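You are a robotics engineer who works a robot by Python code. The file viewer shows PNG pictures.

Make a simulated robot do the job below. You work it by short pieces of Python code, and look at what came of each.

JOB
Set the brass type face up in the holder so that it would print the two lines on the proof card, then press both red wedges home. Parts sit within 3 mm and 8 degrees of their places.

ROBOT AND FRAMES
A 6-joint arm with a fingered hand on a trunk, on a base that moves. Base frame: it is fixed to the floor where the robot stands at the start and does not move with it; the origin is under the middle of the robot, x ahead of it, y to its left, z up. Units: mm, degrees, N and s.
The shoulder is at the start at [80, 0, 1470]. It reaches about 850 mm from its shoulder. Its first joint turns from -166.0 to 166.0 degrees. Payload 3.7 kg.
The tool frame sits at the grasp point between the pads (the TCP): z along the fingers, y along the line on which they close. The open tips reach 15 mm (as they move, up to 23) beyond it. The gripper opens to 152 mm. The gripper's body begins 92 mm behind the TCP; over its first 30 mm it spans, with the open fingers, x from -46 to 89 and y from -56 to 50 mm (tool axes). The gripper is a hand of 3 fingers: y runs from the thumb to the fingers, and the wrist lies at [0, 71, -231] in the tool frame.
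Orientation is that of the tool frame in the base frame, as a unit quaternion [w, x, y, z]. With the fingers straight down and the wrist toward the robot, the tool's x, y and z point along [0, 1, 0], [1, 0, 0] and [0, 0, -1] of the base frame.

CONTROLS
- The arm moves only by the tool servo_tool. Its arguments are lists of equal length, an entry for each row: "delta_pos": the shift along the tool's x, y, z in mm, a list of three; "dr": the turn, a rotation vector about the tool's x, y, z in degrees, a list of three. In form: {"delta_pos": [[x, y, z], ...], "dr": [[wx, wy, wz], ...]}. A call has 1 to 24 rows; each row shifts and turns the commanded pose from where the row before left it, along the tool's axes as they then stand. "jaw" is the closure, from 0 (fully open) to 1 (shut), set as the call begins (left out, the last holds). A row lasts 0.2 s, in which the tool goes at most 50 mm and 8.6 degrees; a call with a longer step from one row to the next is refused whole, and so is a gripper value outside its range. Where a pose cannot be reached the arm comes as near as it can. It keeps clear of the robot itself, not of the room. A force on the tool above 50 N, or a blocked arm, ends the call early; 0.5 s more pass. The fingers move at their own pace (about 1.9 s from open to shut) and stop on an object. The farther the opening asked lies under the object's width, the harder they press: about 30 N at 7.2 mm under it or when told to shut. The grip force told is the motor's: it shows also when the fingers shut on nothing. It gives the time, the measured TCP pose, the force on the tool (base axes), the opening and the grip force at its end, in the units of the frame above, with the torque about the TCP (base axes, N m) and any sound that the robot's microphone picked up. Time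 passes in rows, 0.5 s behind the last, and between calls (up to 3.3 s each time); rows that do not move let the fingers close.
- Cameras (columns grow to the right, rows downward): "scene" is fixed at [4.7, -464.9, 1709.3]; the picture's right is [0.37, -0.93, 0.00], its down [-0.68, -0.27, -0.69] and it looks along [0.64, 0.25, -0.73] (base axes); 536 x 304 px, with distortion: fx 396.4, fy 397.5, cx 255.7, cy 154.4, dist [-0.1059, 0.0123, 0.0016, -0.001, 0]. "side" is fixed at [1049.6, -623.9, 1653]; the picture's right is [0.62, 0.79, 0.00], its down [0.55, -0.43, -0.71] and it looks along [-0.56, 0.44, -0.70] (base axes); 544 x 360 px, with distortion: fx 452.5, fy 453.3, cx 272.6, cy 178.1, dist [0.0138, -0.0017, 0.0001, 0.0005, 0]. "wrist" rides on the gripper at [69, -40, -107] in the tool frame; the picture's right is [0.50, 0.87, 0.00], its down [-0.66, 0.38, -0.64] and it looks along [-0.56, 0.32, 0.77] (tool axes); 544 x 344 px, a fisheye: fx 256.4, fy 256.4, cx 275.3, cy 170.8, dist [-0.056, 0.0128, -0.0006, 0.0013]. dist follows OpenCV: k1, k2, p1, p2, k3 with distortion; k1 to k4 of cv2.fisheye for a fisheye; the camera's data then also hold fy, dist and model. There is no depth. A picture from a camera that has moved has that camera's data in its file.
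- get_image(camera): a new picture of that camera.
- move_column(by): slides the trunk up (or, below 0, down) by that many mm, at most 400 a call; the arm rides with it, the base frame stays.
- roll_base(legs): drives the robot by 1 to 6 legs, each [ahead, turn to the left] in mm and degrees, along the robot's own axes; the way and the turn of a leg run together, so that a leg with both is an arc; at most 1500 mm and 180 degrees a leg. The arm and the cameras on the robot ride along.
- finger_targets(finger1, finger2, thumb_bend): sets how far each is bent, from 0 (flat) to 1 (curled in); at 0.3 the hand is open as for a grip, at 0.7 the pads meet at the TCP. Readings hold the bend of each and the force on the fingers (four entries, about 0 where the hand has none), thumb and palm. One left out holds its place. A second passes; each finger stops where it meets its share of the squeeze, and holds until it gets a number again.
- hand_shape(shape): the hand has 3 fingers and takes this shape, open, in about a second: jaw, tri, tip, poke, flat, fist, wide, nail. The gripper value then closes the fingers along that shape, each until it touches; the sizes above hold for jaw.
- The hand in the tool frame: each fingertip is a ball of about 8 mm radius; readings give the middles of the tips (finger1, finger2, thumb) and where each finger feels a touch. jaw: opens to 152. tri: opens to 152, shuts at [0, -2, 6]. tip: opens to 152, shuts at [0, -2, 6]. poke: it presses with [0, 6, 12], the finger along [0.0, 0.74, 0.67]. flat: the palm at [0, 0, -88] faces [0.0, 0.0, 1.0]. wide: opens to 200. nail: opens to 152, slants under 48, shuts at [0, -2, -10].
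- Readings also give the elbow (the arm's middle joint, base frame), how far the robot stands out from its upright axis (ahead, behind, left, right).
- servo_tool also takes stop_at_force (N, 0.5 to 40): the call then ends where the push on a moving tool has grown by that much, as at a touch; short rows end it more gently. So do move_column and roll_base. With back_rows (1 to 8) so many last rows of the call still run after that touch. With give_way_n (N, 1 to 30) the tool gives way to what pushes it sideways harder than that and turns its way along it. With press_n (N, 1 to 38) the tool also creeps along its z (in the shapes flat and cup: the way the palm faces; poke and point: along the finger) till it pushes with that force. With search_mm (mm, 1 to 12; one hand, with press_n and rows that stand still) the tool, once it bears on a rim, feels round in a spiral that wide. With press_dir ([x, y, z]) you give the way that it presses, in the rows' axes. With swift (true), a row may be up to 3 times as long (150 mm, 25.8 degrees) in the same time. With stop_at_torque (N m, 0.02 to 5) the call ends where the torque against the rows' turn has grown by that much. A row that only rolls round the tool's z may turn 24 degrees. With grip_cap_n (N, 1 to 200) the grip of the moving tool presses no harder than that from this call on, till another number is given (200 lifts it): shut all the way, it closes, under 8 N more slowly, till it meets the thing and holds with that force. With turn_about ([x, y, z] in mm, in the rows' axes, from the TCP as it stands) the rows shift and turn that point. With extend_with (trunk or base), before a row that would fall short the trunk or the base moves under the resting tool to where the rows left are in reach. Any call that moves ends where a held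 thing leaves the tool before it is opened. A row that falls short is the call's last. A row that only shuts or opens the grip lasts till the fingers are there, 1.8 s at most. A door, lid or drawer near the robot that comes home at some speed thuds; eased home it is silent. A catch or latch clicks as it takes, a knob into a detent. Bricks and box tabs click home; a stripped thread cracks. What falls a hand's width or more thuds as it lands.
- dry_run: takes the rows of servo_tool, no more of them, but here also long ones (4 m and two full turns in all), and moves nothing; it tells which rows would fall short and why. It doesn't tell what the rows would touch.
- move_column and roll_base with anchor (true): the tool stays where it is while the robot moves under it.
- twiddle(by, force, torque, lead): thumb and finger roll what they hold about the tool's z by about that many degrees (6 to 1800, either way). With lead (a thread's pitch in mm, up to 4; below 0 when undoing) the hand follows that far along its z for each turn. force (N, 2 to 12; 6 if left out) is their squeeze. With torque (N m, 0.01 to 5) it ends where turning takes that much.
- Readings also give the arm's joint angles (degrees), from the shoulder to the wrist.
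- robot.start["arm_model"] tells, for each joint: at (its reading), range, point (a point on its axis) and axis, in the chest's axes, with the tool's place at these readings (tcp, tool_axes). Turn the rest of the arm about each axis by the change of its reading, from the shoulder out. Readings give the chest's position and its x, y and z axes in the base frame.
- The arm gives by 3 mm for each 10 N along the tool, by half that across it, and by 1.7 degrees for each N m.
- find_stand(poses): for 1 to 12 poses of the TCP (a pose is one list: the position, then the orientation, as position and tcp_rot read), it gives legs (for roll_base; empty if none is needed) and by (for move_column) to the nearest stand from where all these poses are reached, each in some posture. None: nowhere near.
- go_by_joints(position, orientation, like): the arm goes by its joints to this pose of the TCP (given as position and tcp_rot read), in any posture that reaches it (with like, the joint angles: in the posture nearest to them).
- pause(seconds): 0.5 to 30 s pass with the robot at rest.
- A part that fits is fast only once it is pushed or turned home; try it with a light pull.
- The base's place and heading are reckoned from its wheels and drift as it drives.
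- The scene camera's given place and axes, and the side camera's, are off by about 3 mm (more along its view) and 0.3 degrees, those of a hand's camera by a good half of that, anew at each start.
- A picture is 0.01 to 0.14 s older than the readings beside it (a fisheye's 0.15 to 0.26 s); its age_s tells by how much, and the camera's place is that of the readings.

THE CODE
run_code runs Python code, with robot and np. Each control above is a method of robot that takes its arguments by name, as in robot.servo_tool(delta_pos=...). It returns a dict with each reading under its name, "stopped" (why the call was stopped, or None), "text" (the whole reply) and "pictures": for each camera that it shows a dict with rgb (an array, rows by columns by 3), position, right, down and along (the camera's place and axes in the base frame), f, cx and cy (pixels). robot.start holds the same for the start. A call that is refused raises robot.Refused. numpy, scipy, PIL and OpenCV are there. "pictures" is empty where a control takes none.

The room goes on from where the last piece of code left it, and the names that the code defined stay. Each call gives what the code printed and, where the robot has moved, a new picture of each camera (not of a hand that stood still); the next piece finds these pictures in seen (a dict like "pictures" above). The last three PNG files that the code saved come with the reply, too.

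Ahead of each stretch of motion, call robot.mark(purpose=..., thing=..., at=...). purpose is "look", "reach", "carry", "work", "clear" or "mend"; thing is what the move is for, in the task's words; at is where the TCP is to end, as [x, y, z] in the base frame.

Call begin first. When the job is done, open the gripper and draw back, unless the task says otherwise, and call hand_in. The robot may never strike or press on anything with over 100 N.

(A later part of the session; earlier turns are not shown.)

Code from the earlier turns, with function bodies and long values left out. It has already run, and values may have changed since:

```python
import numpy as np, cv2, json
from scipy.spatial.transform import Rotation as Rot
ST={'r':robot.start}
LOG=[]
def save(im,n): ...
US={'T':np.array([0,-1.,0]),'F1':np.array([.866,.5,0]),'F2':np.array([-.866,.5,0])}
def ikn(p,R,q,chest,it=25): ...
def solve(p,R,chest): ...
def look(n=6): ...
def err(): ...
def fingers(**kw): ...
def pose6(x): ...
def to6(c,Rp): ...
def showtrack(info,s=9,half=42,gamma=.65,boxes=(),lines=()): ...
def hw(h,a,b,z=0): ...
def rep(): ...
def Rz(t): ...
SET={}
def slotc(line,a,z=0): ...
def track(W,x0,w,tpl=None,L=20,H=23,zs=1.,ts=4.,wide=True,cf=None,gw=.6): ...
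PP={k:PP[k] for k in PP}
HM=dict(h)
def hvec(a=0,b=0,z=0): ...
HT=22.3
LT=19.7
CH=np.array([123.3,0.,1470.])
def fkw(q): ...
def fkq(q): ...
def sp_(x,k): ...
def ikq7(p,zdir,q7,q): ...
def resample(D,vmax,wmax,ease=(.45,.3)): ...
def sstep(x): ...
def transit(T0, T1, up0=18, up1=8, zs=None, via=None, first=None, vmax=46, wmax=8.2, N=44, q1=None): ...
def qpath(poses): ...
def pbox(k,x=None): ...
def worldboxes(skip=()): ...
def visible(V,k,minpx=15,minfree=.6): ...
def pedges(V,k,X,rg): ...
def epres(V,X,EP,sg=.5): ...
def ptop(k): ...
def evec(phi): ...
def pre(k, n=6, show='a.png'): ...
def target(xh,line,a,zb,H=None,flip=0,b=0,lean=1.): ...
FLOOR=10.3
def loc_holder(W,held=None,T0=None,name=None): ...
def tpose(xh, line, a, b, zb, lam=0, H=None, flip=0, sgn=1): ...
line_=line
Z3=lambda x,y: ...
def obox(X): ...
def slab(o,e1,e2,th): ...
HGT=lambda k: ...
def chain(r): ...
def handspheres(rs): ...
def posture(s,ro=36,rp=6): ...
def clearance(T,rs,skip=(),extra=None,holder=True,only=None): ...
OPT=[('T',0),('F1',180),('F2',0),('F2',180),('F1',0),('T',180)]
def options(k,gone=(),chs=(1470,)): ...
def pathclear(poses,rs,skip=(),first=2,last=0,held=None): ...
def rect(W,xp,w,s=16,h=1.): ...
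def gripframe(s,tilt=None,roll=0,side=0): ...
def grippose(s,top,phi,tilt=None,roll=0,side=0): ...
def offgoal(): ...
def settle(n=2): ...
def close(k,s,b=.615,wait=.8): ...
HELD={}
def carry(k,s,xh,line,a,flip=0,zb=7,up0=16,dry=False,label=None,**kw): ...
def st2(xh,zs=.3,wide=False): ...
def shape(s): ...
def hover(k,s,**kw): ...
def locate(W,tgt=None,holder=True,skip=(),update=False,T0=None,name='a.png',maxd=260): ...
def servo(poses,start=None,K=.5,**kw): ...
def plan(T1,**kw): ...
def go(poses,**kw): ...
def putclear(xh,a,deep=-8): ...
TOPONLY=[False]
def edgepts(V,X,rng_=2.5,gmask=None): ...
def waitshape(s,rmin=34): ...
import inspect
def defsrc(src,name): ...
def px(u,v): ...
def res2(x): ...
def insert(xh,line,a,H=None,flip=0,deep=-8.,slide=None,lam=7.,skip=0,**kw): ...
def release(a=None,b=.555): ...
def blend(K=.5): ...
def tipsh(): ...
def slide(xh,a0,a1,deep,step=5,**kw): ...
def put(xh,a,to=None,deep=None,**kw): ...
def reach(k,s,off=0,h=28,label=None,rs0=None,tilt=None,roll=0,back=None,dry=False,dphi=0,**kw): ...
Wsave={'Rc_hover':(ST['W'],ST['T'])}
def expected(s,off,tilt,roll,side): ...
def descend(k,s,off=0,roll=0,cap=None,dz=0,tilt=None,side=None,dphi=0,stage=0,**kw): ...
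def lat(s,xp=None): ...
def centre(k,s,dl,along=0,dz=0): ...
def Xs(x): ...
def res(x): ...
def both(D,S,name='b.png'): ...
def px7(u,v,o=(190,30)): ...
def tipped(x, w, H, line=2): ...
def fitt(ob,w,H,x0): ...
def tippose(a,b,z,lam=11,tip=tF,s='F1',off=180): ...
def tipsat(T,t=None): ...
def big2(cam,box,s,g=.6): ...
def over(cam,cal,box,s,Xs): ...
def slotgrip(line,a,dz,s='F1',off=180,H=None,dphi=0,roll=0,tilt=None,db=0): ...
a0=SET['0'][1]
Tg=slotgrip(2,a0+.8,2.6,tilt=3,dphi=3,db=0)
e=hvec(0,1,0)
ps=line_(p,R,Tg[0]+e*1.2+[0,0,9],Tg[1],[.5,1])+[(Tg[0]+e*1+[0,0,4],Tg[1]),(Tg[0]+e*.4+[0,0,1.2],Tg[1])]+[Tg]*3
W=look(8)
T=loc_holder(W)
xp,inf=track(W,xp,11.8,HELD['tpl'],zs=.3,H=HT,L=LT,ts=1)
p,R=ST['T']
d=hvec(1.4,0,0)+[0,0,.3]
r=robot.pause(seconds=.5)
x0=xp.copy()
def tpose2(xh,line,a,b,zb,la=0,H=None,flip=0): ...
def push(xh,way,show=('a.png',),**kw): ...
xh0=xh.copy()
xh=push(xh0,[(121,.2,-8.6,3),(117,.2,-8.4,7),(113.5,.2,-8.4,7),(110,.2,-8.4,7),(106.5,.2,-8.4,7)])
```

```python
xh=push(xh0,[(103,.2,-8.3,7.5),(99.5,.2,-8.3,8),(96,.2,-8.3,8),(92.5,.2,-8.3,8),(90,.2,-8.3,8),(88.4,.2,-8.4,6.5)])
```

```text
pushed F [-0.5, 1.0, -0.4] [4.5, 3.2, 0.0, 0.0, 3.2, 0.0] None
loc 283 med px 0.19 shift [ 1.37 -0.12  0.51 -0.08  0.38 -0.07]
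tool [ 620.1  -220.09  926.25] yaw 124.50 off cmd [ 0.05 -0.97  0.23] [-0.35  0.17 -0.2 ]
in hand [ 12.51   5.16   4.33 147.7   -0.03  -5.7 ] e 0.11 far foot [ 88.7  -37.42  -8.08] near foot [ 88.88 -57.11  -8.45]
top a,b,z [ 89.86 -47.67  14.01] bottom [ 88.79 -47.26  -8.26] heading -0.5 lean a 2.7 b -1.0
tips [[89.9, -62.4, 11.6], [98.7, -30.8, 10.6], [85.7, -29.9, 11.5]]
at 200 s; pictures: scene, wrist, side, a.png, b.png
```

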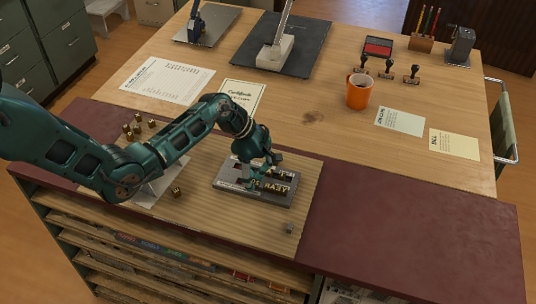

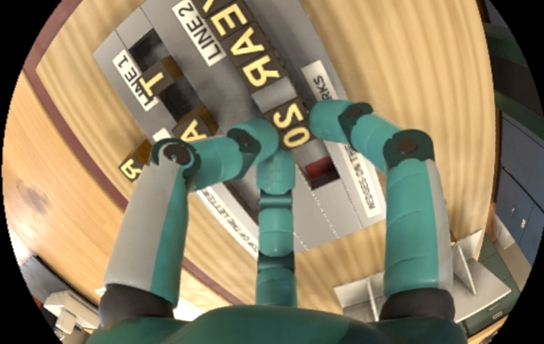

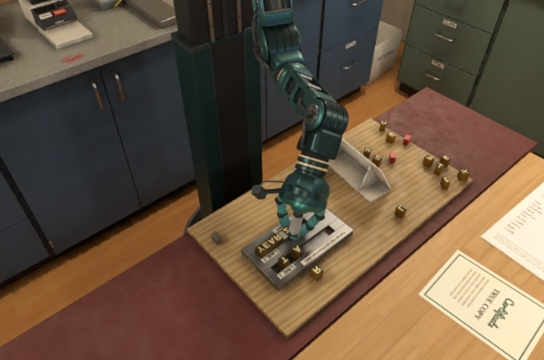

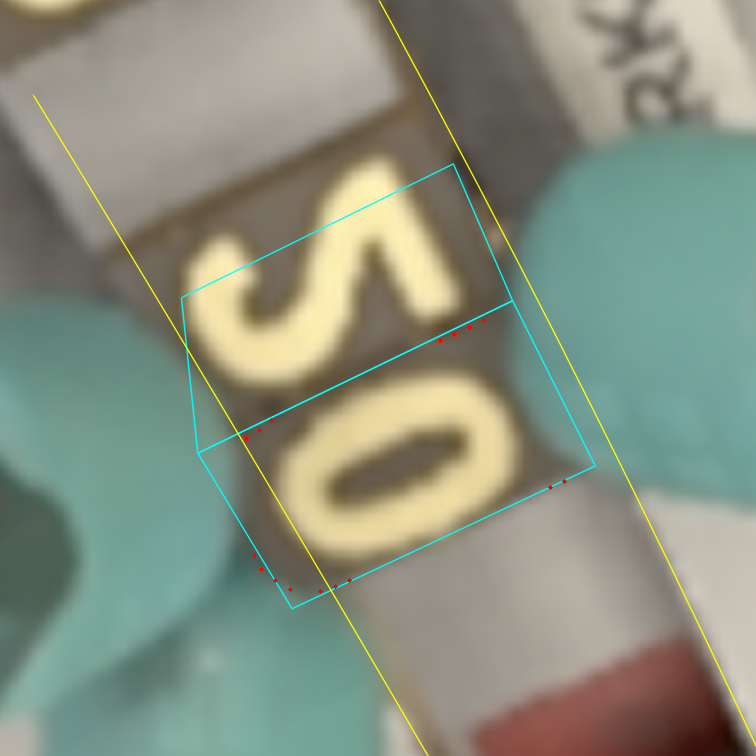

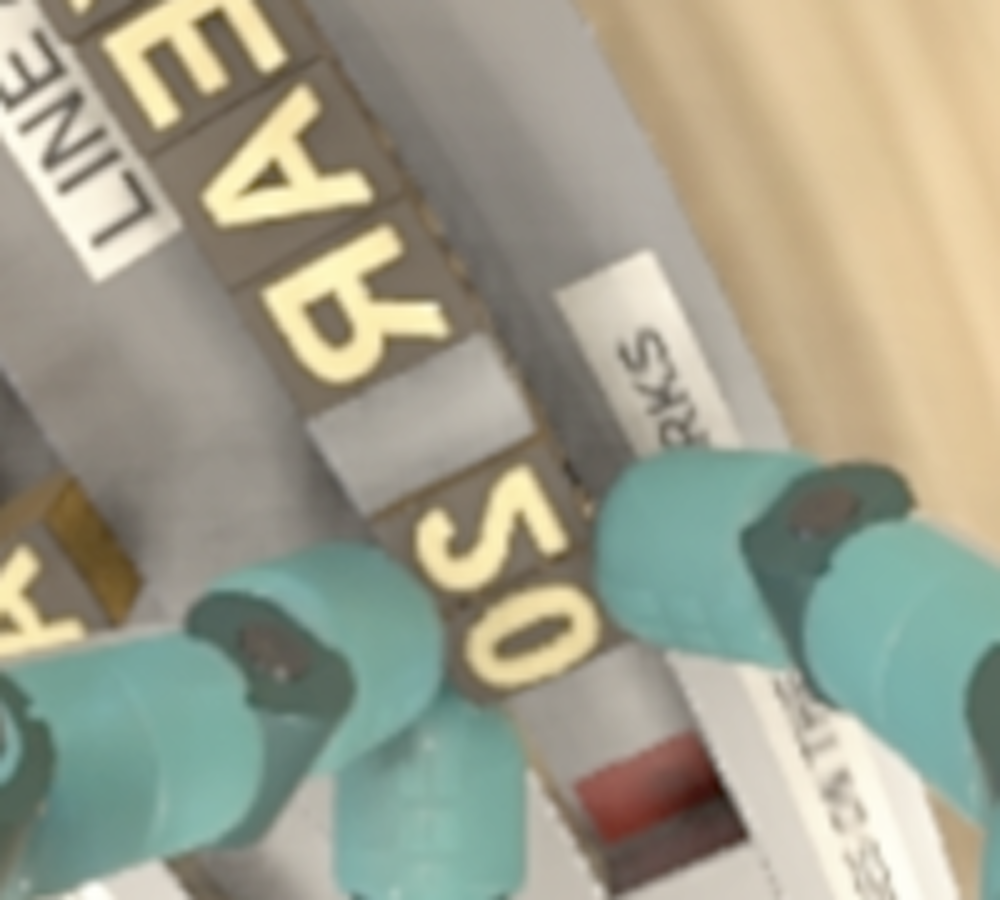

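```python
HELD.update(k='0',s='F1',line=2,flip=0); release(89.8); SET['2a']=(2,77.8); SET['sp1']=(2,66.)
PP['X'][2]=234.8
options('X',chs=(1470,1430,1400,1360,1320)); options('2b',chs=(1470,1430,1400)); options('6',chs=(1470,1430,1400))
print(robot.start['arm_model'])
```

```text
released [0.0, 0.0, 0.0, 0.0, 0.0, 0.0] [[31.8, 18.4, 6.2], [-7.8, 3.8, 6.9], [-0.3, -8.8, 5.9]] [0.3, 0.8, -0.6] []
   X T 0 margin,q7 [(-99, -21), (-99, -21), (-99, -23), (-99, -26), (-99, -28)] [(15.7, '2b', 'T0'), (18.2, 'Tb', 'T0')]
   X F1 180 margin,q7 [(-99, 15), (-99, 17), (-99, 19), (-99, 21), (-99, 26)] [(6.3, 'Tb', 'T1'), (9.1, '6', 'T1')]
   X F2 0 margin,q7 [(-99, 65), (-99, 67), (-99, 68), (-99, 70), (-99, 79)] [(15.7, '2b', 'F20'), (18.2, 'Tb', 'F20')]
   X F2 180 margin,q7 [(-99, -75), (2, -76), (18, -84), (14, -90), (8, -95)] [(6.3, 'Tb', 'F11'), (9.1, '6', 'F11')]
   X F1 0 margin,q7 [(-99, -126), (13, -137), (24, -142), (22, -146), (19, -149)] [(15.7, '2b', 'F10'), (18.2, 'Tb', 'F10')]
   X T 180 margin,q7 [(25, 126), (34, 132), (31, 136), (28, 140), (25, 144)] [(6.3, 'Tb', 'F21'), (9.1, '6', 'F21')]
   2b T 0 margin,q7 [(-99, 32), (-99, 33), (-99, 36)] [(1.5, 'Tb', 'T0'), (30.6, 'P', 'T0')]
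   2b F1 180 margin,q7 [(21, 93), (28, 100), (23, 104)] [(9.3, 'Tb', 'T0'), (13.4, 'X', 'T1')]
   2b F2 0 margin,q7 [(9, 159), (7, 162), (5, 164)] [(1.5, 'Tb', 'F20'), (30.6, 'P', 'F20')]
   2b F2 180 margin,q7 [(-99, -4), (-99, -4), (-99, -5)] [(9.3, 'Tb', 'F10'), (13.4, 'X', 'F11')]
   2b F1 0 margin,q7 [(-99, -53), (-99, -54), (-99, -56)] [(1.5, 'Tb', 'F10'), (30.6, 'P', 'F10')]
   2b T 180 margin,q7 [(28, -109), (37, -116), (32, -120)] [(9.3, 'Tb', 'F20'), (13.4, 'X', 'F21')]
   6 T 0 margin,q7 [(34, -133), (30, -138), (27, -141)] [(1.2, 'P', 'F10'), (10.9, 'X', 'T0')]
   6 F1 180 margin,q7 [(-99, -64), (-99, -76), (13, -83)] [(-0.0, 'Tb', 'T0'), (15.9, 'X', 'T0')]
   6 F2 0 margin,q7 [(-99, -18), (-99, -20), (-9, -24)] [(1.2, 'P', 'T0'), (10.9, 'X', 'F20')]
   6 F2 180 margin,q7 [(29, 136), (26, 141), (24, 144)] [(-0.0, 'Tb', 'F10'), (15.9, 'X', 'F10')]
   6 F1 0 margin,q7 [(22, 79), (15, 85), (11, 89)] [(1.2, 'P', 'F20'), (10.9, 'X', 'F10')]
   6 T 180 margin,q7 [(-99, 20), (-99, 23), (-99, 25)] [(-0.0, 'Tb', 'F20'), (15.9, 'X', 'F20')]
{'at': [3.99, 7.46, 0.0, 66.14, -2.78, -113.51, -4.16], 'range': [[-164.0, 164.0], [-66.0, 124.0], [0.0, 0.0], [2.0, 147.0], [-164.0, 164.0], [-115.0, 55.0], [-172.0, 172.0]], 'point': [[80.0, 0.0, 98.3], [80.0, 0.0, 0.1], [93.3, -0.9, -101.5], [158.9, -5.5, -333.8], [229.2, -10.4, -391.1], [399.5, -22.3, -441.3], [354.5, -22.2, -494.9]], 'axis': [[0.0, 0.0, -1.0], [-0.0695, -0.9976, 0.0], [0.0, 0.0, 0.0], [-0.0695, -0.9976, 0.0], [0.957, -0.0667, -0.2822], [-0.0557, -0.9974, 0.0466], [-0.6427, 0.0001, -0.7661]], 'slides': [False, False, False, False, False, False, False], 'tcp': [328.8, -22.2, -671.9], 'tool_axes': [[0.0001, 1.0, 0.0001], [1.0, -0.0001, 0.0001], [0.0001, 0.0001, -1.0]]}
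at 201 s; pictures: scene, wrist, side
```

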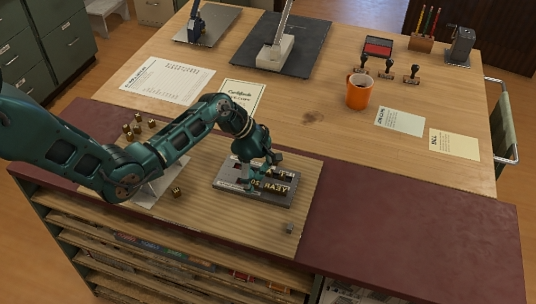

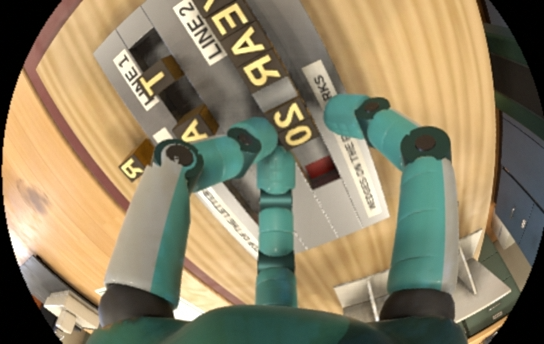

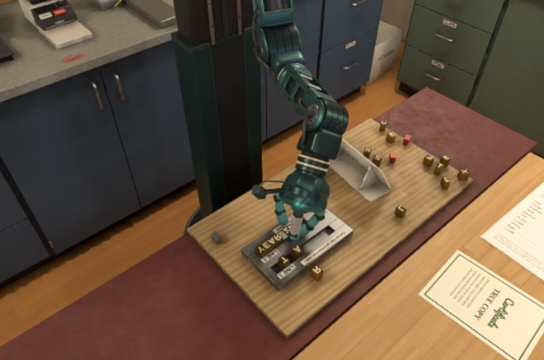

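```python
import itertools,time
def expected(s,off,tilt,roll,side=None):
    side=(1 if off==0 else -1) if side is None else side
    p,R=grippose(s,np.zeros(3),off,tilt,roll,side); x=to6(R.T@(-p),R.T@np.eye(3)); x[:2]-=US[s][:2]*1.0; return x
def mg(T,cz): q,m=solve(*T,np.array([CH[0],0,cz])); return int(m),int(q[6])
def survey(k,line,a_in,a_to,gone=(),chs=(1470,),tilts=(-4,0,4,8,12),rolls=(-12,-6,0,6,12),opts=None,flips=(0,),top=4,minm=5):
    for s,o in (opts or OPT):
      for flip in flips:
        rows=[]
        for tilt,roll in itertools.product(tilts,rolls):
            T=grippose(s,ptop(k),PP[k][2]+o,tilt,roll); xe=expected(s,o,tilt,roll); H=HGT(k)
            best=None
            for cz in chs:
                m1=mg(T,cz)
                if m1[0]<minm: continue
                m1=min(m1,mg((T[0]+[0,0,35],T[1]),cz))
                if m1[0]<minm: continue
                m2=min(mg(tpose(xe,line,a_in,0,22,2.5,H,flip),cz),mg(tpose(xe,line,a_in,0,0,7,H,flip),cz),mg(tpose2(xe,line,a_in,0,-8,5,H,flip),cz),mg(tpose2(xe,line,a_to,0,-8,5,H,flip),cz),mg(tpose2(xe,line,a_to,0,14,0,H,flip),cz))
                if m2[0]>=minm and (best is None or min(m1[0],m2[0])>best[0]+4): best=(min(m1[0],m2[0]),cz,m1,m2)
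            if best: cl=clearance(T,posture(s),(k,)+tuple(gone))[0]; rows.append((min(best[0],15)+min(cl[0],8)*1.5-abs(tilt-4)*.4-abs(roll)*.4,tilt,roll,best[1:],cl))
        for r_ in sorted(rows,key=lambda r:-r[0])[:top]: print(k,s,o,'flip',flip,'tilt',r_[1],'roll',r_[2],r_[3],r_[4])
t0=time.time(); survey('X',1,88,37,chs=(1470,1430,1390,1350,1310),top=3); print(time.time()-t0)
```

```text
X F2 0 flip 0 tilt -4 roll -6 (1390, (7, 75), (5, -97)) (14.1, '2b', 'F20')
X F2 0 flip 0 tilt 0 roll -12 (1390, (11, 80), (5, -98)) (15.5, '2b', 'F20')
X F2 0 flip 0 tilt -4 roll -12 (1390, (21, 79), (5, -98)) (14.5, '2b', 'F20')
X F2 180 flip 0 tilt 4 roll -6 (1390, (14, -87), (10, 95)) (8.1, 'Tb', 'F10')
X F2 180 flip 0 tilt 4 roll 0 (1390, (19, -90), (10, 83)) (6.3, 'Tb', 'F11')
X F2 180 flip 0 tilt 0 roll 0 (1390, (8, -83), (10, 93)) (8.1, 'Tb', 'F10')
19.01677131652832
at 201 s; pictures: none, as the robot has not moved
```

```python
gone=['X']
for k,line,a_in,a_to,fl in (('2b',2,115,101.5,(0,)),('6',2,125,113,(0,)),('sp2',1,65,50.5,(0,180)),('Ra',1,78,64,(0,)),('Eb',1,92,78.7,(0,)),('Tb',1,106,92.7,(0,)),('U',1,121,107,(0,)),('Rb',1,136,122,(0,)),('N',1,149,137.5,(0,180))):
    for cz in (1390,1470):
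        print('--',k,cz); survey(k,line,a_in,a_to,gone,chs=(cz,),flips=fl,top=1,tilts=(0,4,8),rolls=(-8,0,8))
    gone.append(k)
```

```text
-- 2b 1390
2b F1 180 flip 0 tilt 4 roll 0 (1390, (21, 109), (22, -149)) (9.3, 'Tb', 'T0')
2b F2 0 flip 0 tilt 8 roll 8 (1390, (7, 164), (6, -93)) (2.2, 'Tb', 'F20')
-- 2b 1470
2b F1 180 flip 0 tilt 4 roll 0 (1470, (21, 93), (28, -143)) (9.3, 'Tb', 'T0')
2b F2 0 flip 0 tilt 8 roll 8 (1470, (15, 156), (17, -81)) (2.2, 'Tb', 'F20')
-- 6 1390
6 T 0 flip 0 tilt 4 roll 8 (1390, (25, -146), (23, 148)) (3.5, 'P', 'F10')
6 F1 180 flip 0 tilt 4 roll 0 (1390, (12, -90), (23, -148)) (-0.0, 'Tb', 'T0')
6 F2 180 flip 0 tilt 0 roll -8 (1390, (22, 149), (5, 98)) (1.5, 'Tb', 'F10')
-- 6 1470
6 T 0 flip 0 tilt 4 roll 8 (1470, (35, -136), (27, 144)) (3.5, 'P', 'F10')
6 F1 180 flip 0 tilt 0 roll 8 (1470, (11, -76), (26, -145)) (-0.5, 'Tb', 'T0')
6 F2 180 flip 0 tilt 4 roll 0 (1470, (29, 136), (14, 91)) (-0.0, 'Tb', 'F10')
-- sp2 1390
sp2 T 0 flip 0 tilt 4 roll 0 (1390, (24, 128), (27, 144)) (29.1, 'holder', 'T0')
sp2 F1 180 flip 0 tilt 4 roll -8 (1390, (5, -166), (25, -146)) (22.9, 'holder', 'F21')
sp2 F2 0 flip 0 tilt 8 roll 0 (1390, (16, -113), (12, -94)) (30.0, 'holder', 'F20')
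sp2 F2 0 flip 180 tilt 4 roll 0 (1390, (15, -114), (12, 90)) (29.1, 'holder', 'F20')
-- sp2 1470
sp2 T 0 flip 0 tilt 4 roll 0 (1470, (37, 118), (36, 135)) (29.1, 'holder', 'T0')
sp2 F1 180 flip 0 tilt 4 roll -8 (1470, (11, -160), (30, -127)) (22.9, 'holder', 'F21')
sp2 F2 0 flip 0 tilt 4 roll 0 (1470, (28, -105), (23, -84)) (29.1, 'holder', 'F20')
sp2 F2 0 flip 180 tilt 0 roll -8 (1470, (25, -108), (14, 77)) (28.6, 'holder', 'F20')
sp2 F2 180 flip 0 tilt 0 roll -8 (1470, (12, 69), (15, 77)) (24.5, 'holder', 'T1')
sp2 F2 180 flip 180 tilt 4 roll -8 (1470, (12, 71), (17, -81)) (22.9, 'holder', 'T1')
-- Ra 1390
Ra T 0 flip 0 tilt 4 roll 0 (1390, (29, 142), (25, 146)) (-4.6, 'holder', 'F20')
Ra F1 180 flip 0 tilt 4 roll 0 (1390, (23, -141), (23, -148)) (-5.0, 'holder', 'F10')
Ra F2 0 flip 0 tilt 4 roll 0 (1390, (17, -83), (8, -94)) (-4.6, 'holder', 'F10')
-- Ra 1470
Ra T 0 flip 0 tilt 4 roll 0 (1470, (24, 127), (33, 138)) (-4.6, 'holder', 'F20')
-- Eb 1390
Eb T 0 flip 0 tilt 0 roll -8 (1390, (11, -153), (22, 149)) (-0.7, 'card', 'F22')
Eb F2 180 flip 0 tilt 4 roll 0 (1390, (15, 148), (10, 95)) (19.0, 'card', 'F22')
-- Eb 1470
Eb T 0 flip 0 tilt 0 roll -8 (1470, (22, -149), (30, 141)) (-0.7, 'card', 'F22')
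Eb F1 180 flip 0 tilt 0 roll 0 (1470, (6, -96), (32, -139)) (18.0, 'card', 'F12')
Eb F2 180 flip 0 tilt 4 roll -8 (1470, (27, 144), (19, 84)) (12.4, 'card', 'F22')
-- Tb 1390
Tb T 0 flip 0 tilt 4 roll 0 (1390, (13, 101), (22, 149)) (13.9, 'P', 'F20')
Tb F1 180 flip 0 tilt 4 roll 0 (1390, (9, 162), (25, -146)) (2.2, 'P', 'F20')
Tb F2 0 flip 0 tilt 8 roll 0 (1390, (31, -138), (7, -92)) (13.8, 'P', 'F10')
-- Tb 1470
Tb T 0 flip 0 tilt 4 roll 0 (1470, (15, 81), (29, 142)) (13.9, 'P', 'F20')
Tb F1 180 flip 0 tilt 0 roll 0 (1470, (14, 157), (33, -138)) (2.4, 'P', 'F20')
Tb F2 0 flip 0 tilt 4 roll 0 (1470, (39, -132), (18, -83)) (13.9, 'P', 'F10')
-- U 1390
U F1 180 flip 0 tilt 4 roll 0 (1390, (13, 158), (26, -145)) (13.8, '5', 'F10')
U F2 0 flip 0 tilt 4 roll 8 (1390, (18, -145), (5, -89)) (3.6, '5', 'T0')
-- U 1470
U T 0 flip 0 tilt 0 roll 8 (1470, (10, 89), (22, 149)) (5.2, '5', 'F10')
U F1 180 flip 0 tilt 4 roll 0 (1470, (17, 154), (34, -137)) (13.8, '5', 'F10')
U F2 0 flip 0 tilt 0 roll 0 (1470, (30, -141), (15, -82)) (3.1, '5', 'T0')
-- Rb 1390
Rb F1 180 flip 0 tilt 4 roll 0 (1390, (18, 144), (28, -143)) (10.3, 'card', 'F10')
Rb F2 0 flip 0 tilt 8 roll 8 (1390, (9, -162), (6, -87)) (-6.9, 'card', 'F12')
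-- Rb 1470
Rb F1 180 flip 0 tilt 4 roll 0 (1470, (34, 137), (35, -136)) (10.3, 'card', 'F10')
Rb F2 0 flip 0 tilt 0 roll 0 (1470, (14, -157), (13, -81)) (-2.2, 'N', 'T0')
-- N 1390
N F1 180 flip 0 tilt 0 roll 0 (1390, (13, -130), (30, -141)) (0.6, 'w2', 'F20')
N F2 180 flip 0 tilt 0 roll 0 (1390, (8, 121), (10, 100)) (0.6, 'w2', 'T0')
-- N 1470
N T 0 flip 0 tilt 8 roll -8 (1470, (5, 166), (27, 144)) (-5.7, 'card', 'F12')
N F1 180 flip 0 tilt 0 roll 0 (1470, (27, -121), (37, -134)) (0.6, 'w2', 'F20')
N F2 180 flip 0 tilt 0 roll 0 (1470, (20, 111), (22, 90)) (0.6, 'w2', 'T0')
N F2 180 flip 180 tilt 4 roll 8 (1470, (17, 111), (14, -75)) (1.4, 'w2', 'T0')
at 201 s; pictures: none, as the robot has not moved
```

```python
ps=reach('X','F2',180,h=28+76,rs0=posture('F1'),back=ST['back'],zs=985,via=[[690,-50,1015],[715,100,1030]],roll=-2,dry=True)
```

```text
rows 13 q min [ -27.   21.    0.   48.  -37.  -95. -143.] max [ 19.  47.   0.  86. -30. -66. -90.] ik err 0.0 max tilt 7 end [-27.  47.   0.  48. -36. -94. -90.]
path clearance [((21.0, 'card', 'F10'), 8)]
not moved
at 201 s; pictures: none, as the robot has not moved
```

```python
ps=reach('X','F2',180,h=28+76,rs0=posture('F1'),back=ST['back'],zs=985,via=[[690,-50,1015],[715,100,1030]],roll=-2)
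r=robot.move_column(by=-75); ST['r']=r; LOG.append(r); print(r['text'])
CH=np.array([123.3,0,1395.]); ST['cmd']=(ST['cmd'][0]-[0,0,75],ST['cmd'][1]); ST['T']=ST['cmd']
hover('X','F2')
```

```text
rows 13 q min [ -27.   21.    0.   48.  -37.  -95. -143.] max [ 19.  47.   0.  86. -30. -66. -90.] ik err 0.0 max tilt 7 end [-27.  47.   0.  48. -36. -94. -90.]
path clearance [((21.0, 'card', 'F10'), 8)]
t 204.3 pos [716.0, 198.4, 1023.9] yaw 114.9 z [ 0.01  0.07 -1.  ] F [-0.2, 0.4, 0.5] w 26.8 ff 0.1 stop None
   q [-26.9, 47.4, 0.0, 48.8, -36.4, -94.3, -90.6] tips [[31.8, 18.4, 6.2], [-7.8, 3.8, 6.9], [-0.3, -8.8, 5.9]] bend [0.55, 0.7, 0.69] [0.0, 0.0, 0.1, 0.0, 0.0, 0.0]
time: 205.8
position: [716.0, 198.4, 949.9]
tcp_rot: [0.014, -0.216, 0.976, 0.036]
force: [-0.1, 0.0, -0.7]
wrist_torque: [0.04, -0.01, 0.01]
gripper_width: 26.8
finger_force: 0.1
shape: fingers
bend: [0.55, 0.7, 0.69]
finger forces: [0.0, 0.0, 0.1, 0.0, 0.1, 0.1]
fingertips: [[31.8, 18.4, 6.2], [-7.8, 3.8, 6.9], [-0.3, -8.8, 5.9]]
joint angles: [-26.9, 47.4, 0.0, 49.0, -36.5, -94.4, -90.7]
elbow: [448.6, 126.6, 1191.4]
trunk travel left (down, up): [-755.0, 85.0]
robot x, y, heading: [123.5, -2.5, 0.1]
stands out: [644.0, 268.0, 305.0, 304.0]
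chest position: [123.9, 0.0, 1394.9]
chest axes: [[1.0, 0.0008, 0.0], [-0.0008, 1.0, -0.0001], [0.0, 0.0001, 1.0]]
tips [[8.7, 4.7, 6.1], [-31.3, 18.9, 5.8], [-0.3, -8.8, 5.9]]
shift [ 1.51  0.35 -0.84 -0.03 -0.05  0.02] holder pts 0
   X [724.27 209.39 234.83] moved [-0.1 -0.1  0. ] n 3 e 0.17
   2b [714.14 153.28 147.  ] moved [-0.1  0.1 -0.2] n 62 e 0.12
   6 [667.62 214.58  -6.06] moved [ 0.2 -0.   0.2] n 39 e 0.32
   P [642.57 183.87   3.19] moved [-0.2  0.1 -0.3] n 61 e 0.13
   Tb [675.83 180.34 103.65] moved [ 0.1 -1.2  4.1] n 65 e 0.17
tool [717.54 198.24 948.3 ] yaw 115.01 off cmd [1.28 0.29 2.13] [-0.09 -0.11  0.2 ]
at 208 s; pictures: scene, wrist, side, a.png
```

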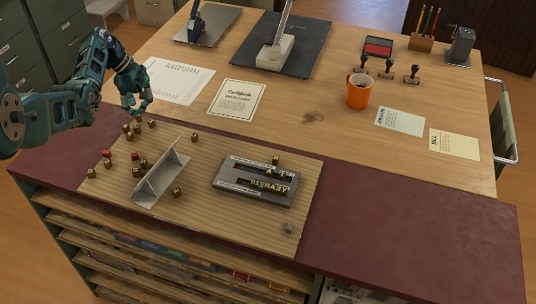

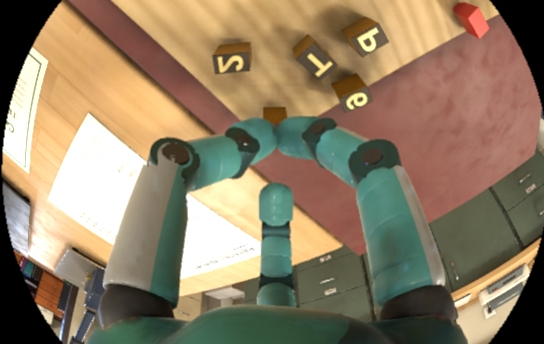

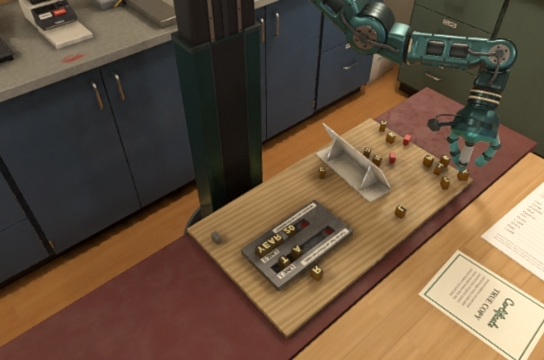

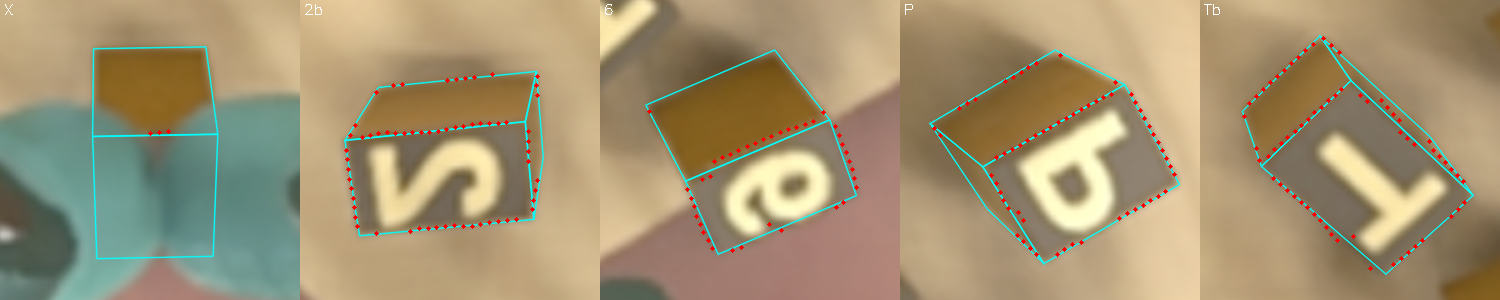

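```python
PP['Tb']=[675.8,180.35,103.7]; PP['2b']=[714.15,153.25,147.1]; Wsave['X_hover']=(ST['W'],ST['T'])
r=descend('X','F2',180,roll=-2); print(r['stopped'],r['finger forces'])
pre('X'); offgoal(); L=lat('F2')
```

```text
None [0.0, 0.1, 0.0, 0.1, 0.0, 0.0]
shift [ 1.07  0.62 -0.03 -0.01 -0.04  0.04] holder pts 0
   X [724.27 209.29 234.16] moved [ 0.  -0.1 -0.7] n 45 e 0.17
tool [717.89 197.96 917.11] yaw 114.88 off cmd [ 1.07  0.62 -0.03] [-0.01 -0.04  0.04]
in tool [-10.4    7.45   2.39  28.74   3.71   2.5 ] e 0.14 45
hand off its goal: toward single 1.12, across 0.52, up -0.03
tips in the piece frame (along, across, up) [[17.8, -6.9, -4.7], [-24.0, -0.1, -1.7], [16.4, 9.2, -5.0]] single across -0.08 pair across 1.15
at 209 s; pictures: scene, wrist, side, a.png
```

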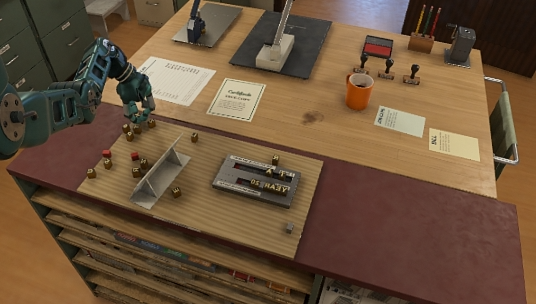

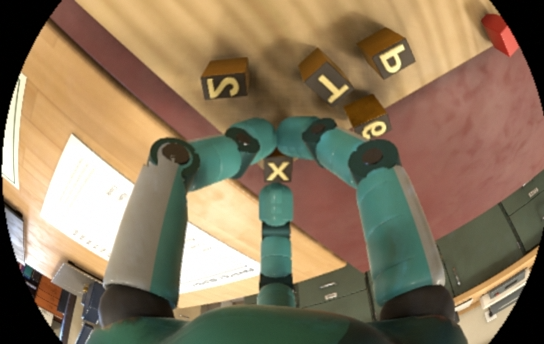

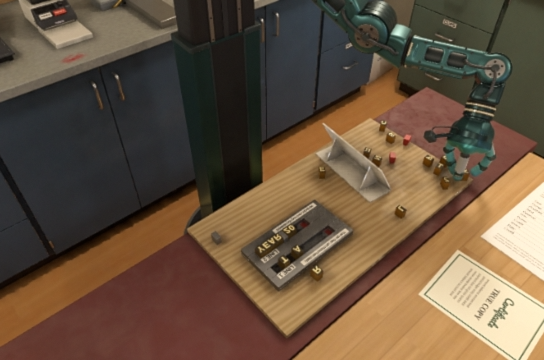

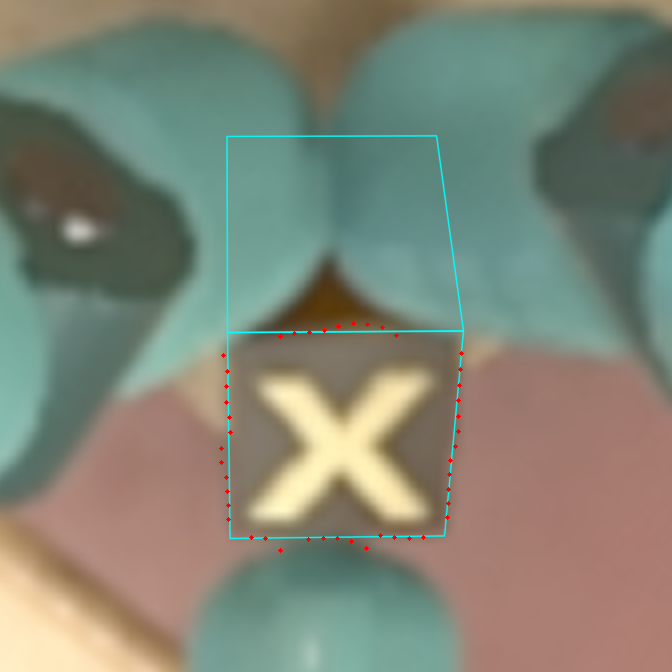

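```python
xh=close('X','F2',.63,wait=.5); L=lat('F2',xh)
_=carry('X','F2',xh,1,88,flip=0,dry=True,zs=985,via=[[720,110,1015],[700,-60,1015]],zb=8)
putclear(xh,88); putclear(xh,37)
```

```text
forces [2.3, 4.7, 0.1, 0.1, 4.0, 0.1] tips [[7.6, 4.1, 5.9], [-25.0, 13.8, 8.1], [0.0, -8.4, 6.4]] touch [[1.7, 4.7, 7.4], [-19.0, 11.2, 7.8], [-4.2, -3.9, 6.9]]
in hand [-8.72  6.64  2.3  29.26  4.41  3.41] g 0.04 e 0.24 31
tips in the piece frame (along, across, up) [[15.1, -5.9, -4.7], [-18.2, 1.5, -4.3], [14.5, 8.7, -5.8]] single across 1.51 pair across 1.37
rows 23 q min [ -27.   42.    0.   26.  -36. -134.  -87.] max [ 32.  63.   0.  59.  44. -89.  93.] ik err 0.0 max tilt 14 end [  32.   42.    0.   58.   37. -102.   92.]
path clearance [((10.3, 'Aa', 'F10'), 23)]
held piece clearance 38
not moved
clear at 88 shut [(2.4, 'Aa', 'F10'), (7.5, '0', 'F20')] open [(0.6, '0', 'F20'), (2.0, '2a', 'F20')]
clear at 37 shut [(-4.9, 'Ta', 'F10'), (-0.7, 'Aa', 'T0')] open [(-4.9, 'Ta', 'F10'), (-0.7, 'Aa', 'T0')]
at 211 s; pictures: scene, wrist, side, a.png
```

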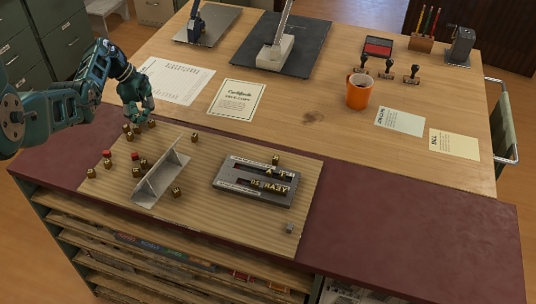

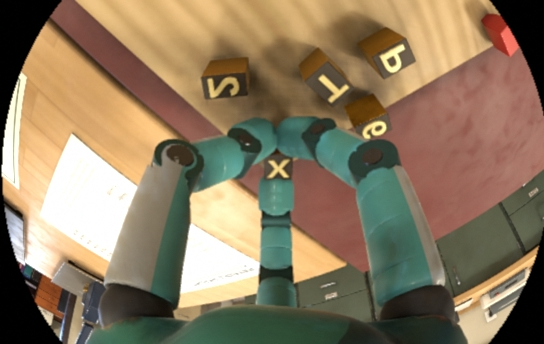

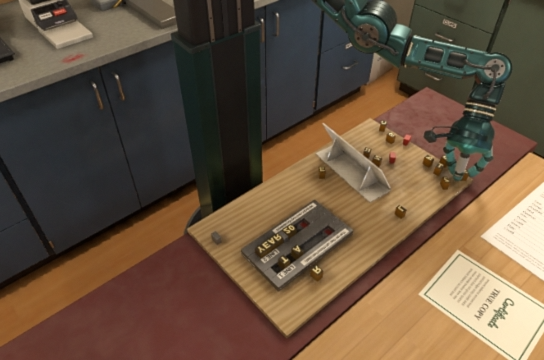

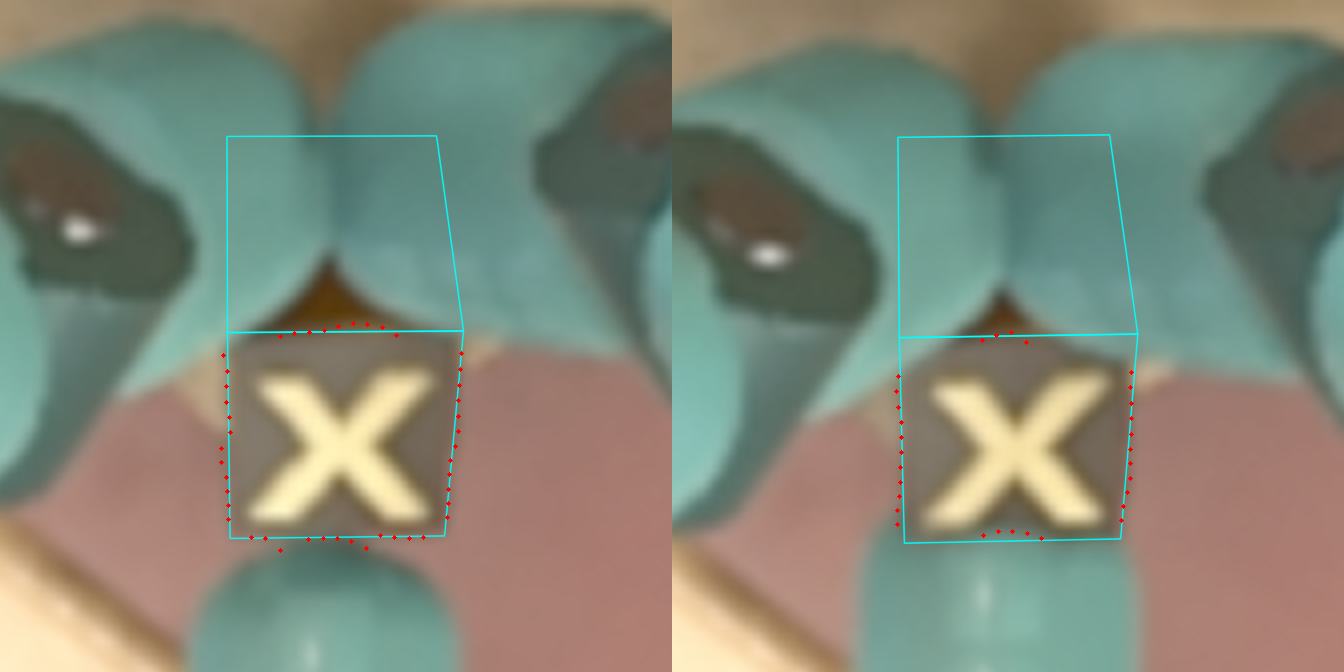

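```python
src=inspect.getsource(transit).replace("N=44,q1=None)","N=44,q1=None,lean=0)").replace("zd=Ra[:,2]*(1-g)+Rb[:,2]*g; q=","zd=Ra[:,2]*(1-g)+Rb[:,2]*g; ra=np.r_[pp[:2]-[203,0],0]; zd=zd+ra/np.linalg.norm(ra)*np.tan(np.radians(lean))*max(0,np.cos(np.radians(min(180,abs(q7a+(q7b-q7a)*g)*90/min(abs(q7a),abs(q7b),115)))))**1.5; q=")
defsrc(src,'transit')
for lean,via,zs in ((22,[[720,110,1005],[700,-60,1005]],980),(28,[[720,110,1005],[700,-60,1005]],980),(18,[[740,110,975],[735,-60,975]],965)):
    _=carry('X','F2',xh,1,88,flip=0,dry=True,zs=zs,via=via,zb=8,lean=lean)
Tq=tpose(xh,1,37,0,-7.5,0,HT,0)
for ro in (28,33,37): print(ro,clearance(Tq,posture('F2',ro),skip=('Ta','Aa'),holder=False)[:3])
```

```text
rows 22 q min [ -32.   16.    0.   27.  -79. -121.  -87.] max [ 32.  62.   0. 109.  45. -89.  93.] ik err 0.0 max tilt 56 end [  32.   42.    0.   58.   37. -102.   92.]
path clearance [((-2.5, 'card', 'T2'), 14)]
held piece clearance 11
not moved
rows 22 q min [ -32.   16.    0.   27.  -74. -120.  -87.] max [ 32.  62.   0. 110.  45. -89.  93.] ik err 0.0 max tilt 53 end [  32.   42.    0.   58.   37. -102.   92.]
path clearance [((-2.0, 'card', 'T2'), 14)]
held piece clearance 11
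not moved
rows 23 q min [ -27.   42.    0.   27.  -36. -121.  -87.] max [ 32.  61.   0.  60.  39. -89.  93.] ik err 0.0 max tilt 14 end [  32.   42.    0.   58.   37. -102.   92.]
path clearance [((10.3, 'Aa', 'F10'), 23)]
held piece clearance 30
not moved
28 [(7.8, 'Ab', 'F20'), (9.0, 'Rc', 'F20'), (9.8, 'Ea', 'F20')]
33 [(4.2, 'Ab', 'F20'), (5.8, 'Rc', 'F20'), (6.5, 'Ea', 'F20')]
37 [(0.8, 'Ab', 'F20'), (3.0, 'Rc', 'F20'), (3.8, 'Ea', 'F20')]
at 211 s; pictures: none, as the robot has not moved
```

```python
T1=tpose(xh,1,88,.6,8,2.5,HT,0)
def showpath(ps):
    q=np.array(ST['r']['joint angles'],float)
    for p,R in ps: q=ikn(p,R,q,CH)[0]; print(p.round(0),R[:,2].round(2),q.round(0))
ps=plan(T1,up0=16,up1=14,zs=980,via=[[720,110,1005],[700,-60,1005]],lean=22); showpath(ps)
```

```text
rows 22 q min [ -32.   16.    0.   27.  -79. -121.  -87.] max [ 32.  62.   0. 109.  45. -89.  93.] ik err 0.0 max tilt 56 end [  32.   42.    0.   58.   37. -102.   92.]
[716. 198. 923.] [ 0.01  0.08 -1.  ] [-27.  48.   0.  43. -36. -89. -87.]
[716. 194. 958.] [ 0.02  0.08 -1.  ] [ -27.   49.    0.   47.  -36. -100.  -83.]
[716. 169. 985.] [ 0.01  0.05 -1.  ] [ -24.   54.    0.   42.  -35. -111.  -72.]
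[716. 128. 997.] [-0.02 -0.03 -1.  ] [ -20.   62.    0.   27.  -34. -115.  -57.]
[ 715.   90. 1001.] [ 0.06 -0.25 -0.97] [ -21.   60.    0.   28.  -41. -121.  -44.]
[ 714.   78. 1002.] [ 0.2  -0.49 -0.85] [ -26.   55.    0.   32.  -57. -121.  -41.]
[ 713.   69. 1003.] [ 0.38 -0.66 -0.65] [ -31.   49.    0.   31.  -72. -118.  -36.]
[ 713.   61. 1003.] [ 0.5  -0.66 -0.56] [ -32.   40.    0.   45.  -79. -117.  -36.]
[ 713.   59. 1003.] [ 0.55 -0.49 -0.68] [ -29.   33.    0.   69.  -68. -117.  -38.]
[ 712.   56. 1003.] [ 0.61 -0.29 -0.73] [ -24.   28.    0.   85.  -53. -117.  -36.]
[ 712.   54. 1003.] [ 0.69 -0.09 -0.72] [ -17.   23.    0.   98.  -36. -116.  -30.]
[ 712.   49. 1003.] [ 0.76  0.07 -0.64] [ -10.   18.    0.  106.  -18. -112.  -22.]
[ 708.   19. 1004.] [ 0.79  0.04 -0.61] [  -3.   16.    0.  109.   -5. -112.   -7.]
[ 705.   -9. 1003.] [ 0.8   0.01 -0.6 ] [   4.   16.    0.  109.    8. -112.    6.]
[ 700.  -39. 1002.] [ 0.77 -0.03 -0.63] [  10.   16.    0.  109.   20. -112.   21.]
[ 695.  -70. 1000.] [ 0.72 -0.06 -0.69] [  17.   18.    0.  106.   31. -112.   35.]
[ 689. -104.  998.] [ 0.62 -0.09 -0.78] [  22.   21.    0.  102.   39. -112.   51.]
[ 681. -141.  993.] [ 0.48 -0.09 -0.87] [  27.   25.    0.   96.   44. -112.   66.]
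[ 674. -179.  986.] [ 0.28 -0.06 -0.96] [  31.   32.    0.   84.   45. -112.   80.]
[ 669. -203.  977.] [ 0.02 -0.02 -1.  ] [  31.   41.    0.   66.   42. -110.   91.]
[ 665. -221.  949.] [-0.04 -0.04 -1.  ] [  32.   42.    0.   59.   38. -103.   93.]
[ 665. -221.  941.] [-0.04 -0.04 -1.  ] [  32.   42.    0.   58.   37. -102.   92.]
[ 665. -221.  941.] [-0.04 -0.04 -1.  ] [  32.   42.    0.   58.   37. -102.   92.]
[ 665. -221.  941.] [-0.04 -0.04 -1.  ] [  32.   42.    0.   58.   37. -102.   92.]
at 211 s; pictures: none, as the robot has not moved
```

```python
for cz in (1395,1410,1425,1440,1455,1470):
    print(cz,[mg(T_,cz) for T_ in (tpose(xh,1,88,0,22,2.5,HT,0),tpose(xh,1,88,0,0,7,HT,0),tpose2(xh,1,88,0,-8,7,HT,0),tpose2(xh,1,37,0,-8,7,HT,0),tpose2(xh,1,37,0,-8,0,HT,0),tpose2(xh,1,37,0,14,0,HT,0))])
for cz in (1395,1470):
  CH[2]=cz
  for z in (950,975,1000,1025):
    row=[]
    for x in (560,600,640,680,720,750):
        q=ikq7(np.array([x,0,z]),np.array([0,0,-1.]),0,np.array([0,40,0,50,0,-110,0.])); R=fkq(q)[1]; row.append(int(np.degrees(np.arctan2(R[0,2],-R[2,2]))))
    print(cz,z,row)
CH[2]=1395
```

```text
1395 [(10, 94), (14, 90), (16, 93), (20, 85), (0, 78), (12, 83)]
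1410 [(13, 92), (16, 88), (19, 91), (17, 83), (-99, 76), (5, 80)]
1425 [(15, 90), (19, 86), (22, 89), (10, 81), (-99, 66), (-99, 74)]
1440 [(18, 88), (21, 83), (25, 88), (0, 77), (-99, 69), (-99, 68)]
1455 [(21, 85), (24, 81), (20, 85), (-99, 73), (-99, 65), (-99, 82)]
1470 [(19, 83), (21, 78), (14, 83), (-99, 65), (-99, 64), (-99, 65)]
1395 950 [0, 0, 0, -3, 5, 11]
1395 975 [0, 0, 0, -5, 3, 10]
1395 1000 [0, 0, 0, 0, 1, 8]
1395 1025 [0, 0, 0, 0, 0, 7]
1470 950 [36, 35, -4, 3, 12, 19]
1470 975 [0, 39, -7, 1, 9, 16]
1470 1000 [0, 0, -9, -1, 7, 14]
1470 1025 [0, 0, 0, -3, 5, 11]
at 211 s; pictures: none, as the robot has not moved
```

```python
for cz in (1395,1425,1470):
  CH[2]=cz; Pn=[]
  for q2 in range(0,80,2):
    for q4 in range(22,130,2):
      for q6 in (-112,-106,-100,-94):
        p,R=fkq(np.array([0,q2,0,q4,0,q6,0.])); Pn.append((p[0],p[2],np.degrees(np.arctan2(R[0,2],-R[2,2]))))
  Pn=np.array(Pn)
  for z in (950,975,1000,1025):
    row=[]
    for x in (560,600,640,680,720,750):
        m=(np.abs(Pn[:,0]-x)<9)&(np.abs(Pn[:,1]-z)<7); row.append(int(Pn[m,2].min()) if m.any() else None)
    print(cz,z,row)
CH[2]=1395
```

```text
1395 950 [None, 48, 48, 46, 42, 10]
1395 975 [None, None, 52, 50, 46, 44]
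1395 1000 [None, None, 56, 54, 52, 48]
1395 1025 [None, None, 60, 58, 56, 54]
1425 950 [None, 44, 42, 40, 8, 14]
1425 975 [None, 48, 46, 44, 40, 10]
1425 1000 [None, None, 50, 48, 46, 12]
1425 1025 [None, None, 54, 52, 50, 46]
1470 950 [None, 36, 32, 2, 12, 20]
1470 975 [None, 40, 38, 34, 8, 16]
1470 1000 [None, 44, 44, 40, 8, 12]
1470 1025 [None, 48, 48, 46, 42, 10]
at 211 s; pictures: none, as the robot has not moved
```

```python
for via,zs in (([[765,130,958],[775,0,956],[745,-150,958]],952),([[775,130,962],[785,0,960],[755,-150,960]],954)):
    _=carry('X','F2',xh,1,88,flip=0,dry=True,zs=zs,via=via,zb=8)
    ps=plan(T1,up0=16,up1=14,zs=zs,via=via); showpath(ps)
```

```text
rows 22 q min [ -27.   42.    0.   26.  -36. -110.  -87.] max [ 32.  60.   0.  59.  38. -89.  93.] ik err 0.0 max tilt 16 end [  32.   42.    0.   58.   37. -102.   92.]
path clearance [((10.3, 'Aa', 'F10'), 22)]
held piece clearance 11
not moved
rows 22 q min [ -27.   42.    0.   26.  -36. -110.  -87.] max [ 32.  60.   0.  59.  38. -89.  93.] ik err 0.0 max tilt 16 end [  32.   42.    0.   58.   37. -102.   92.]
[716. 198. 923.] [ 0.01  0.08 -1.  ] [-27.  48.   0.  43. -36. -89. -87.]
[721. 191. 948.] [ 0.01  0.07 -1.  ] [-26.  50.   0.  43. -36. -96. -84.]
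[739. 161. 957.] [ 0.02  0.07 -1.  ] [-22.  57.   0.  30. -35. -96. -74.]
[750. 135. 958.] [ 0.08  0.08 -0.99] [-19.  58.   0.  28. -33. -98. -65.]
[759. 112. 958.] [ 0.13  0.09 -0.99] [ -16.   59.    0.   27.  -30. -100.  -56.]
[764.  91. 957.] [ 0.18  0.08 -0.98] [ -13.   59.    0.   27.  -27. -103.  -46.]
[767.  70. 957.] [ 0.22  0.07 -0.97] [ -11.   59.    0.   27.  -22. -105.  -37.]
[769.  50. 957.] [ 0.24  0.06 -0.97] [  -8.   59.    0.   26.  -17. -107.  -28.]
[769.  30. 957.] [ 0.26  0.05 -0.96] [  -5.   59.    0.   26.  -11. -108.  -19.]
[769.  11. 957.] [ 0.27  0.03 -0.96] [  -2.   60.    0.   26.   -5. -109.   -9.]
[768.  -9. 957.] [ 0.27  0.01 -0.96] [   1.   60.    0.   26.    1. -110.   -0.]
[766. -28. 957.] [ 0.26 -0.01 -0.97] [   4.   60.    0.   26.    7. -110.    9.]
[763. -48. 957.] [ 0.24 -0.02 -0.97] [   7.   59.    0.   26.   13. -110.   19.]
[759. -68. 957.] [ 0.22 -0.04 -0.98] [  10.   59.    0.   26.   19. -109.   28.]
[754. -87. 957.] [ 0.18 -0.05 -0.98] [  13.   59.    0.   27.   24. -107.   38.]
[ 747. -108.  957.] [ 0.13 -0.05 -0.99] [  16.   59.    0.   27.   28. -106.   47.]
[ 738. -129.  958.] [ 0.07 -0.05 -1.  ] [  19.   58.    0.   27.   32. -104.   57.]
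[ 725. -150.  958.] [ 0.01 -0.04 -1.  ] [  22.   58.    0.   28.   35. -102.   67.]
[ 706. -177.  958.] [-0.04 -0.03 -1.  ] [  26.   53.    0.   39.   37. -104.   78.]
[ 686. -200.  958.] [-0.04 -0.04 -1.  ] [  29.   46.    0.   53.   38. -104.   90.]
[ 665. -221.  948.] [-0.04 -0.04 -1.  ] [  32.   42.    0.   59.   38. -103.   93.]
[ 665. -221.  941.] [-0.04 -0.04 -1.  ] [  32.   42.    0.   58.   37. -102.   92.]
[ 665. -221.  941.] [-0.04 -0.04 -1.  ] [  32.   42.    0.   58.   37. -102.   92.]
[ 665. -221.  941.] [-0.04 -0.04 -1.  ] [  32.   42.    0.   58.   37. -102.   92.]
rows 22 q min [ -27.   42.    0.   26.  -36. -108.  -87.] max [ 32.  60.   0.  59.  38. -89.  93.] ik err 0.0 max tilt 18 end [  32.   42.    0.   58.   37. -102.   92.]
path clearance [((10.3, 'Aa', 'F10'), 22)]
held piece clearance 11
not moved
rows 22 q min [ -27.   42.    0.   26.  -36. -108.  -87.] max [ 32.  60.   0.  59.  38. -89.  93.] ik err 0.0 max tilt 18 end [  32.   42.    0.   58.   37. -102.   92.]
[716. 198. 923.] [ 0.01  0.08 -1.  ] [-27.  48.   0.  43. -36. -89. -87.]
[721. 191. 949.] [ 0.01  0.07 -1.  ] [-26.  50.   0.  43. -36. -96. -84.]
[742. 162. 960.] [ 0.03  0.07 -1.  ] [-22.  58.   0.  29. -35. -95. -74.]
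[757. 137. 961.] [ 0.1   0.09 -0.99] [-19.  59.   0.  28. -33. -97. -64.]
[766. 114. 961.] [ 0.16  0.09 -0.98] [-16.  59.   0.  27. -30. -99. -55.]
[773.  92. 961.] [ 0.21  0.09 -0.97] [ -13.   59.    0.   27.  -27. -101.  -46.]
[777.  71. 961.] [ 0.25  0.08 -0.97] [ -11.   60.    0.   26.  -22. -103.  -37.]
[779.  50. 961.] [ 0.28  0.06 -0.96] [  -8.   60.    0.   26.  -17. -105.  -28.]
[779.  30. 961.] [ 0.3   0.05 -0.95] [  -5.   60.    0.   26.  -11. -107.  -18.]
[779.  10. 960.] [ 0.31  0.03 -0.95] [  -2.   60.    0.   26.   -5. -108.   -9.]
[778.  -9. 960.] [ 0.31  0.01 -0.95] [   1.   60.    0.   26.    1. -108.   -0.]
[776. -29. 960.] [ 0.3  -0.01 -0.96] [   4.   60.    0.   26.    7. -108.    9.]
[773. -49. 960.] [ 0.28 -0.03 -0.96] [   7.   60.    0.   26.   13. -108.   18.]
[768. -69. 960.] [ 0.25 -0.04 -0.97] [  10.   60.    0.   26.   19. -107.   28.]
[763. -89. 960.] [ 0.21 -0.05 -0.98] [  13.   59.    0.   26.   24. -106.   37.]
[ 755. -109.  960.] [ 0.16 -0.06 -0.99] [  16.   59.    0.   27.   28. -104.   47.]
[ 745. -130.  960.] [ 0.1  -0.05 -0.99] [  19.   59.    0.   27.   32. -103.   56.]
[ 731. -151.  960.] [ 0.03 -0.04 -1.  ] [  22.   58.    0.   28.   35. -101.   66.]
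[ 711. -177.  960.] [-0.04 -0.03 -1.  ] [  25.   55.    0.   35.   36. -102.   78.]
[ 687. -201.  959.] [-0.04 -0.04 -1.  ] [  29.   47.    0.   53.   38. -104.   90.]
[ 665. -221.  948.] [-0.04 -0.04 -1.  ] [  32.   42.    0.   59.   38. -103.   93.]
[ 665. -221.  941.] [-0.04 -0.04 -1.  ] [  32.   42.    0.   58.   37. -102.   92.]
[ 665. -221.  941.] [-0.04 -0.04 -1.  ] [  32.   42.    0.   58.   37. -102.   92.]
[ 665. -221.  941.] [-0.04 -0.04 -1.  ] [  32.   42.    0.   58.   37. -102.   92.]
at 211 s; pictures: none, as the robot has not moved
```

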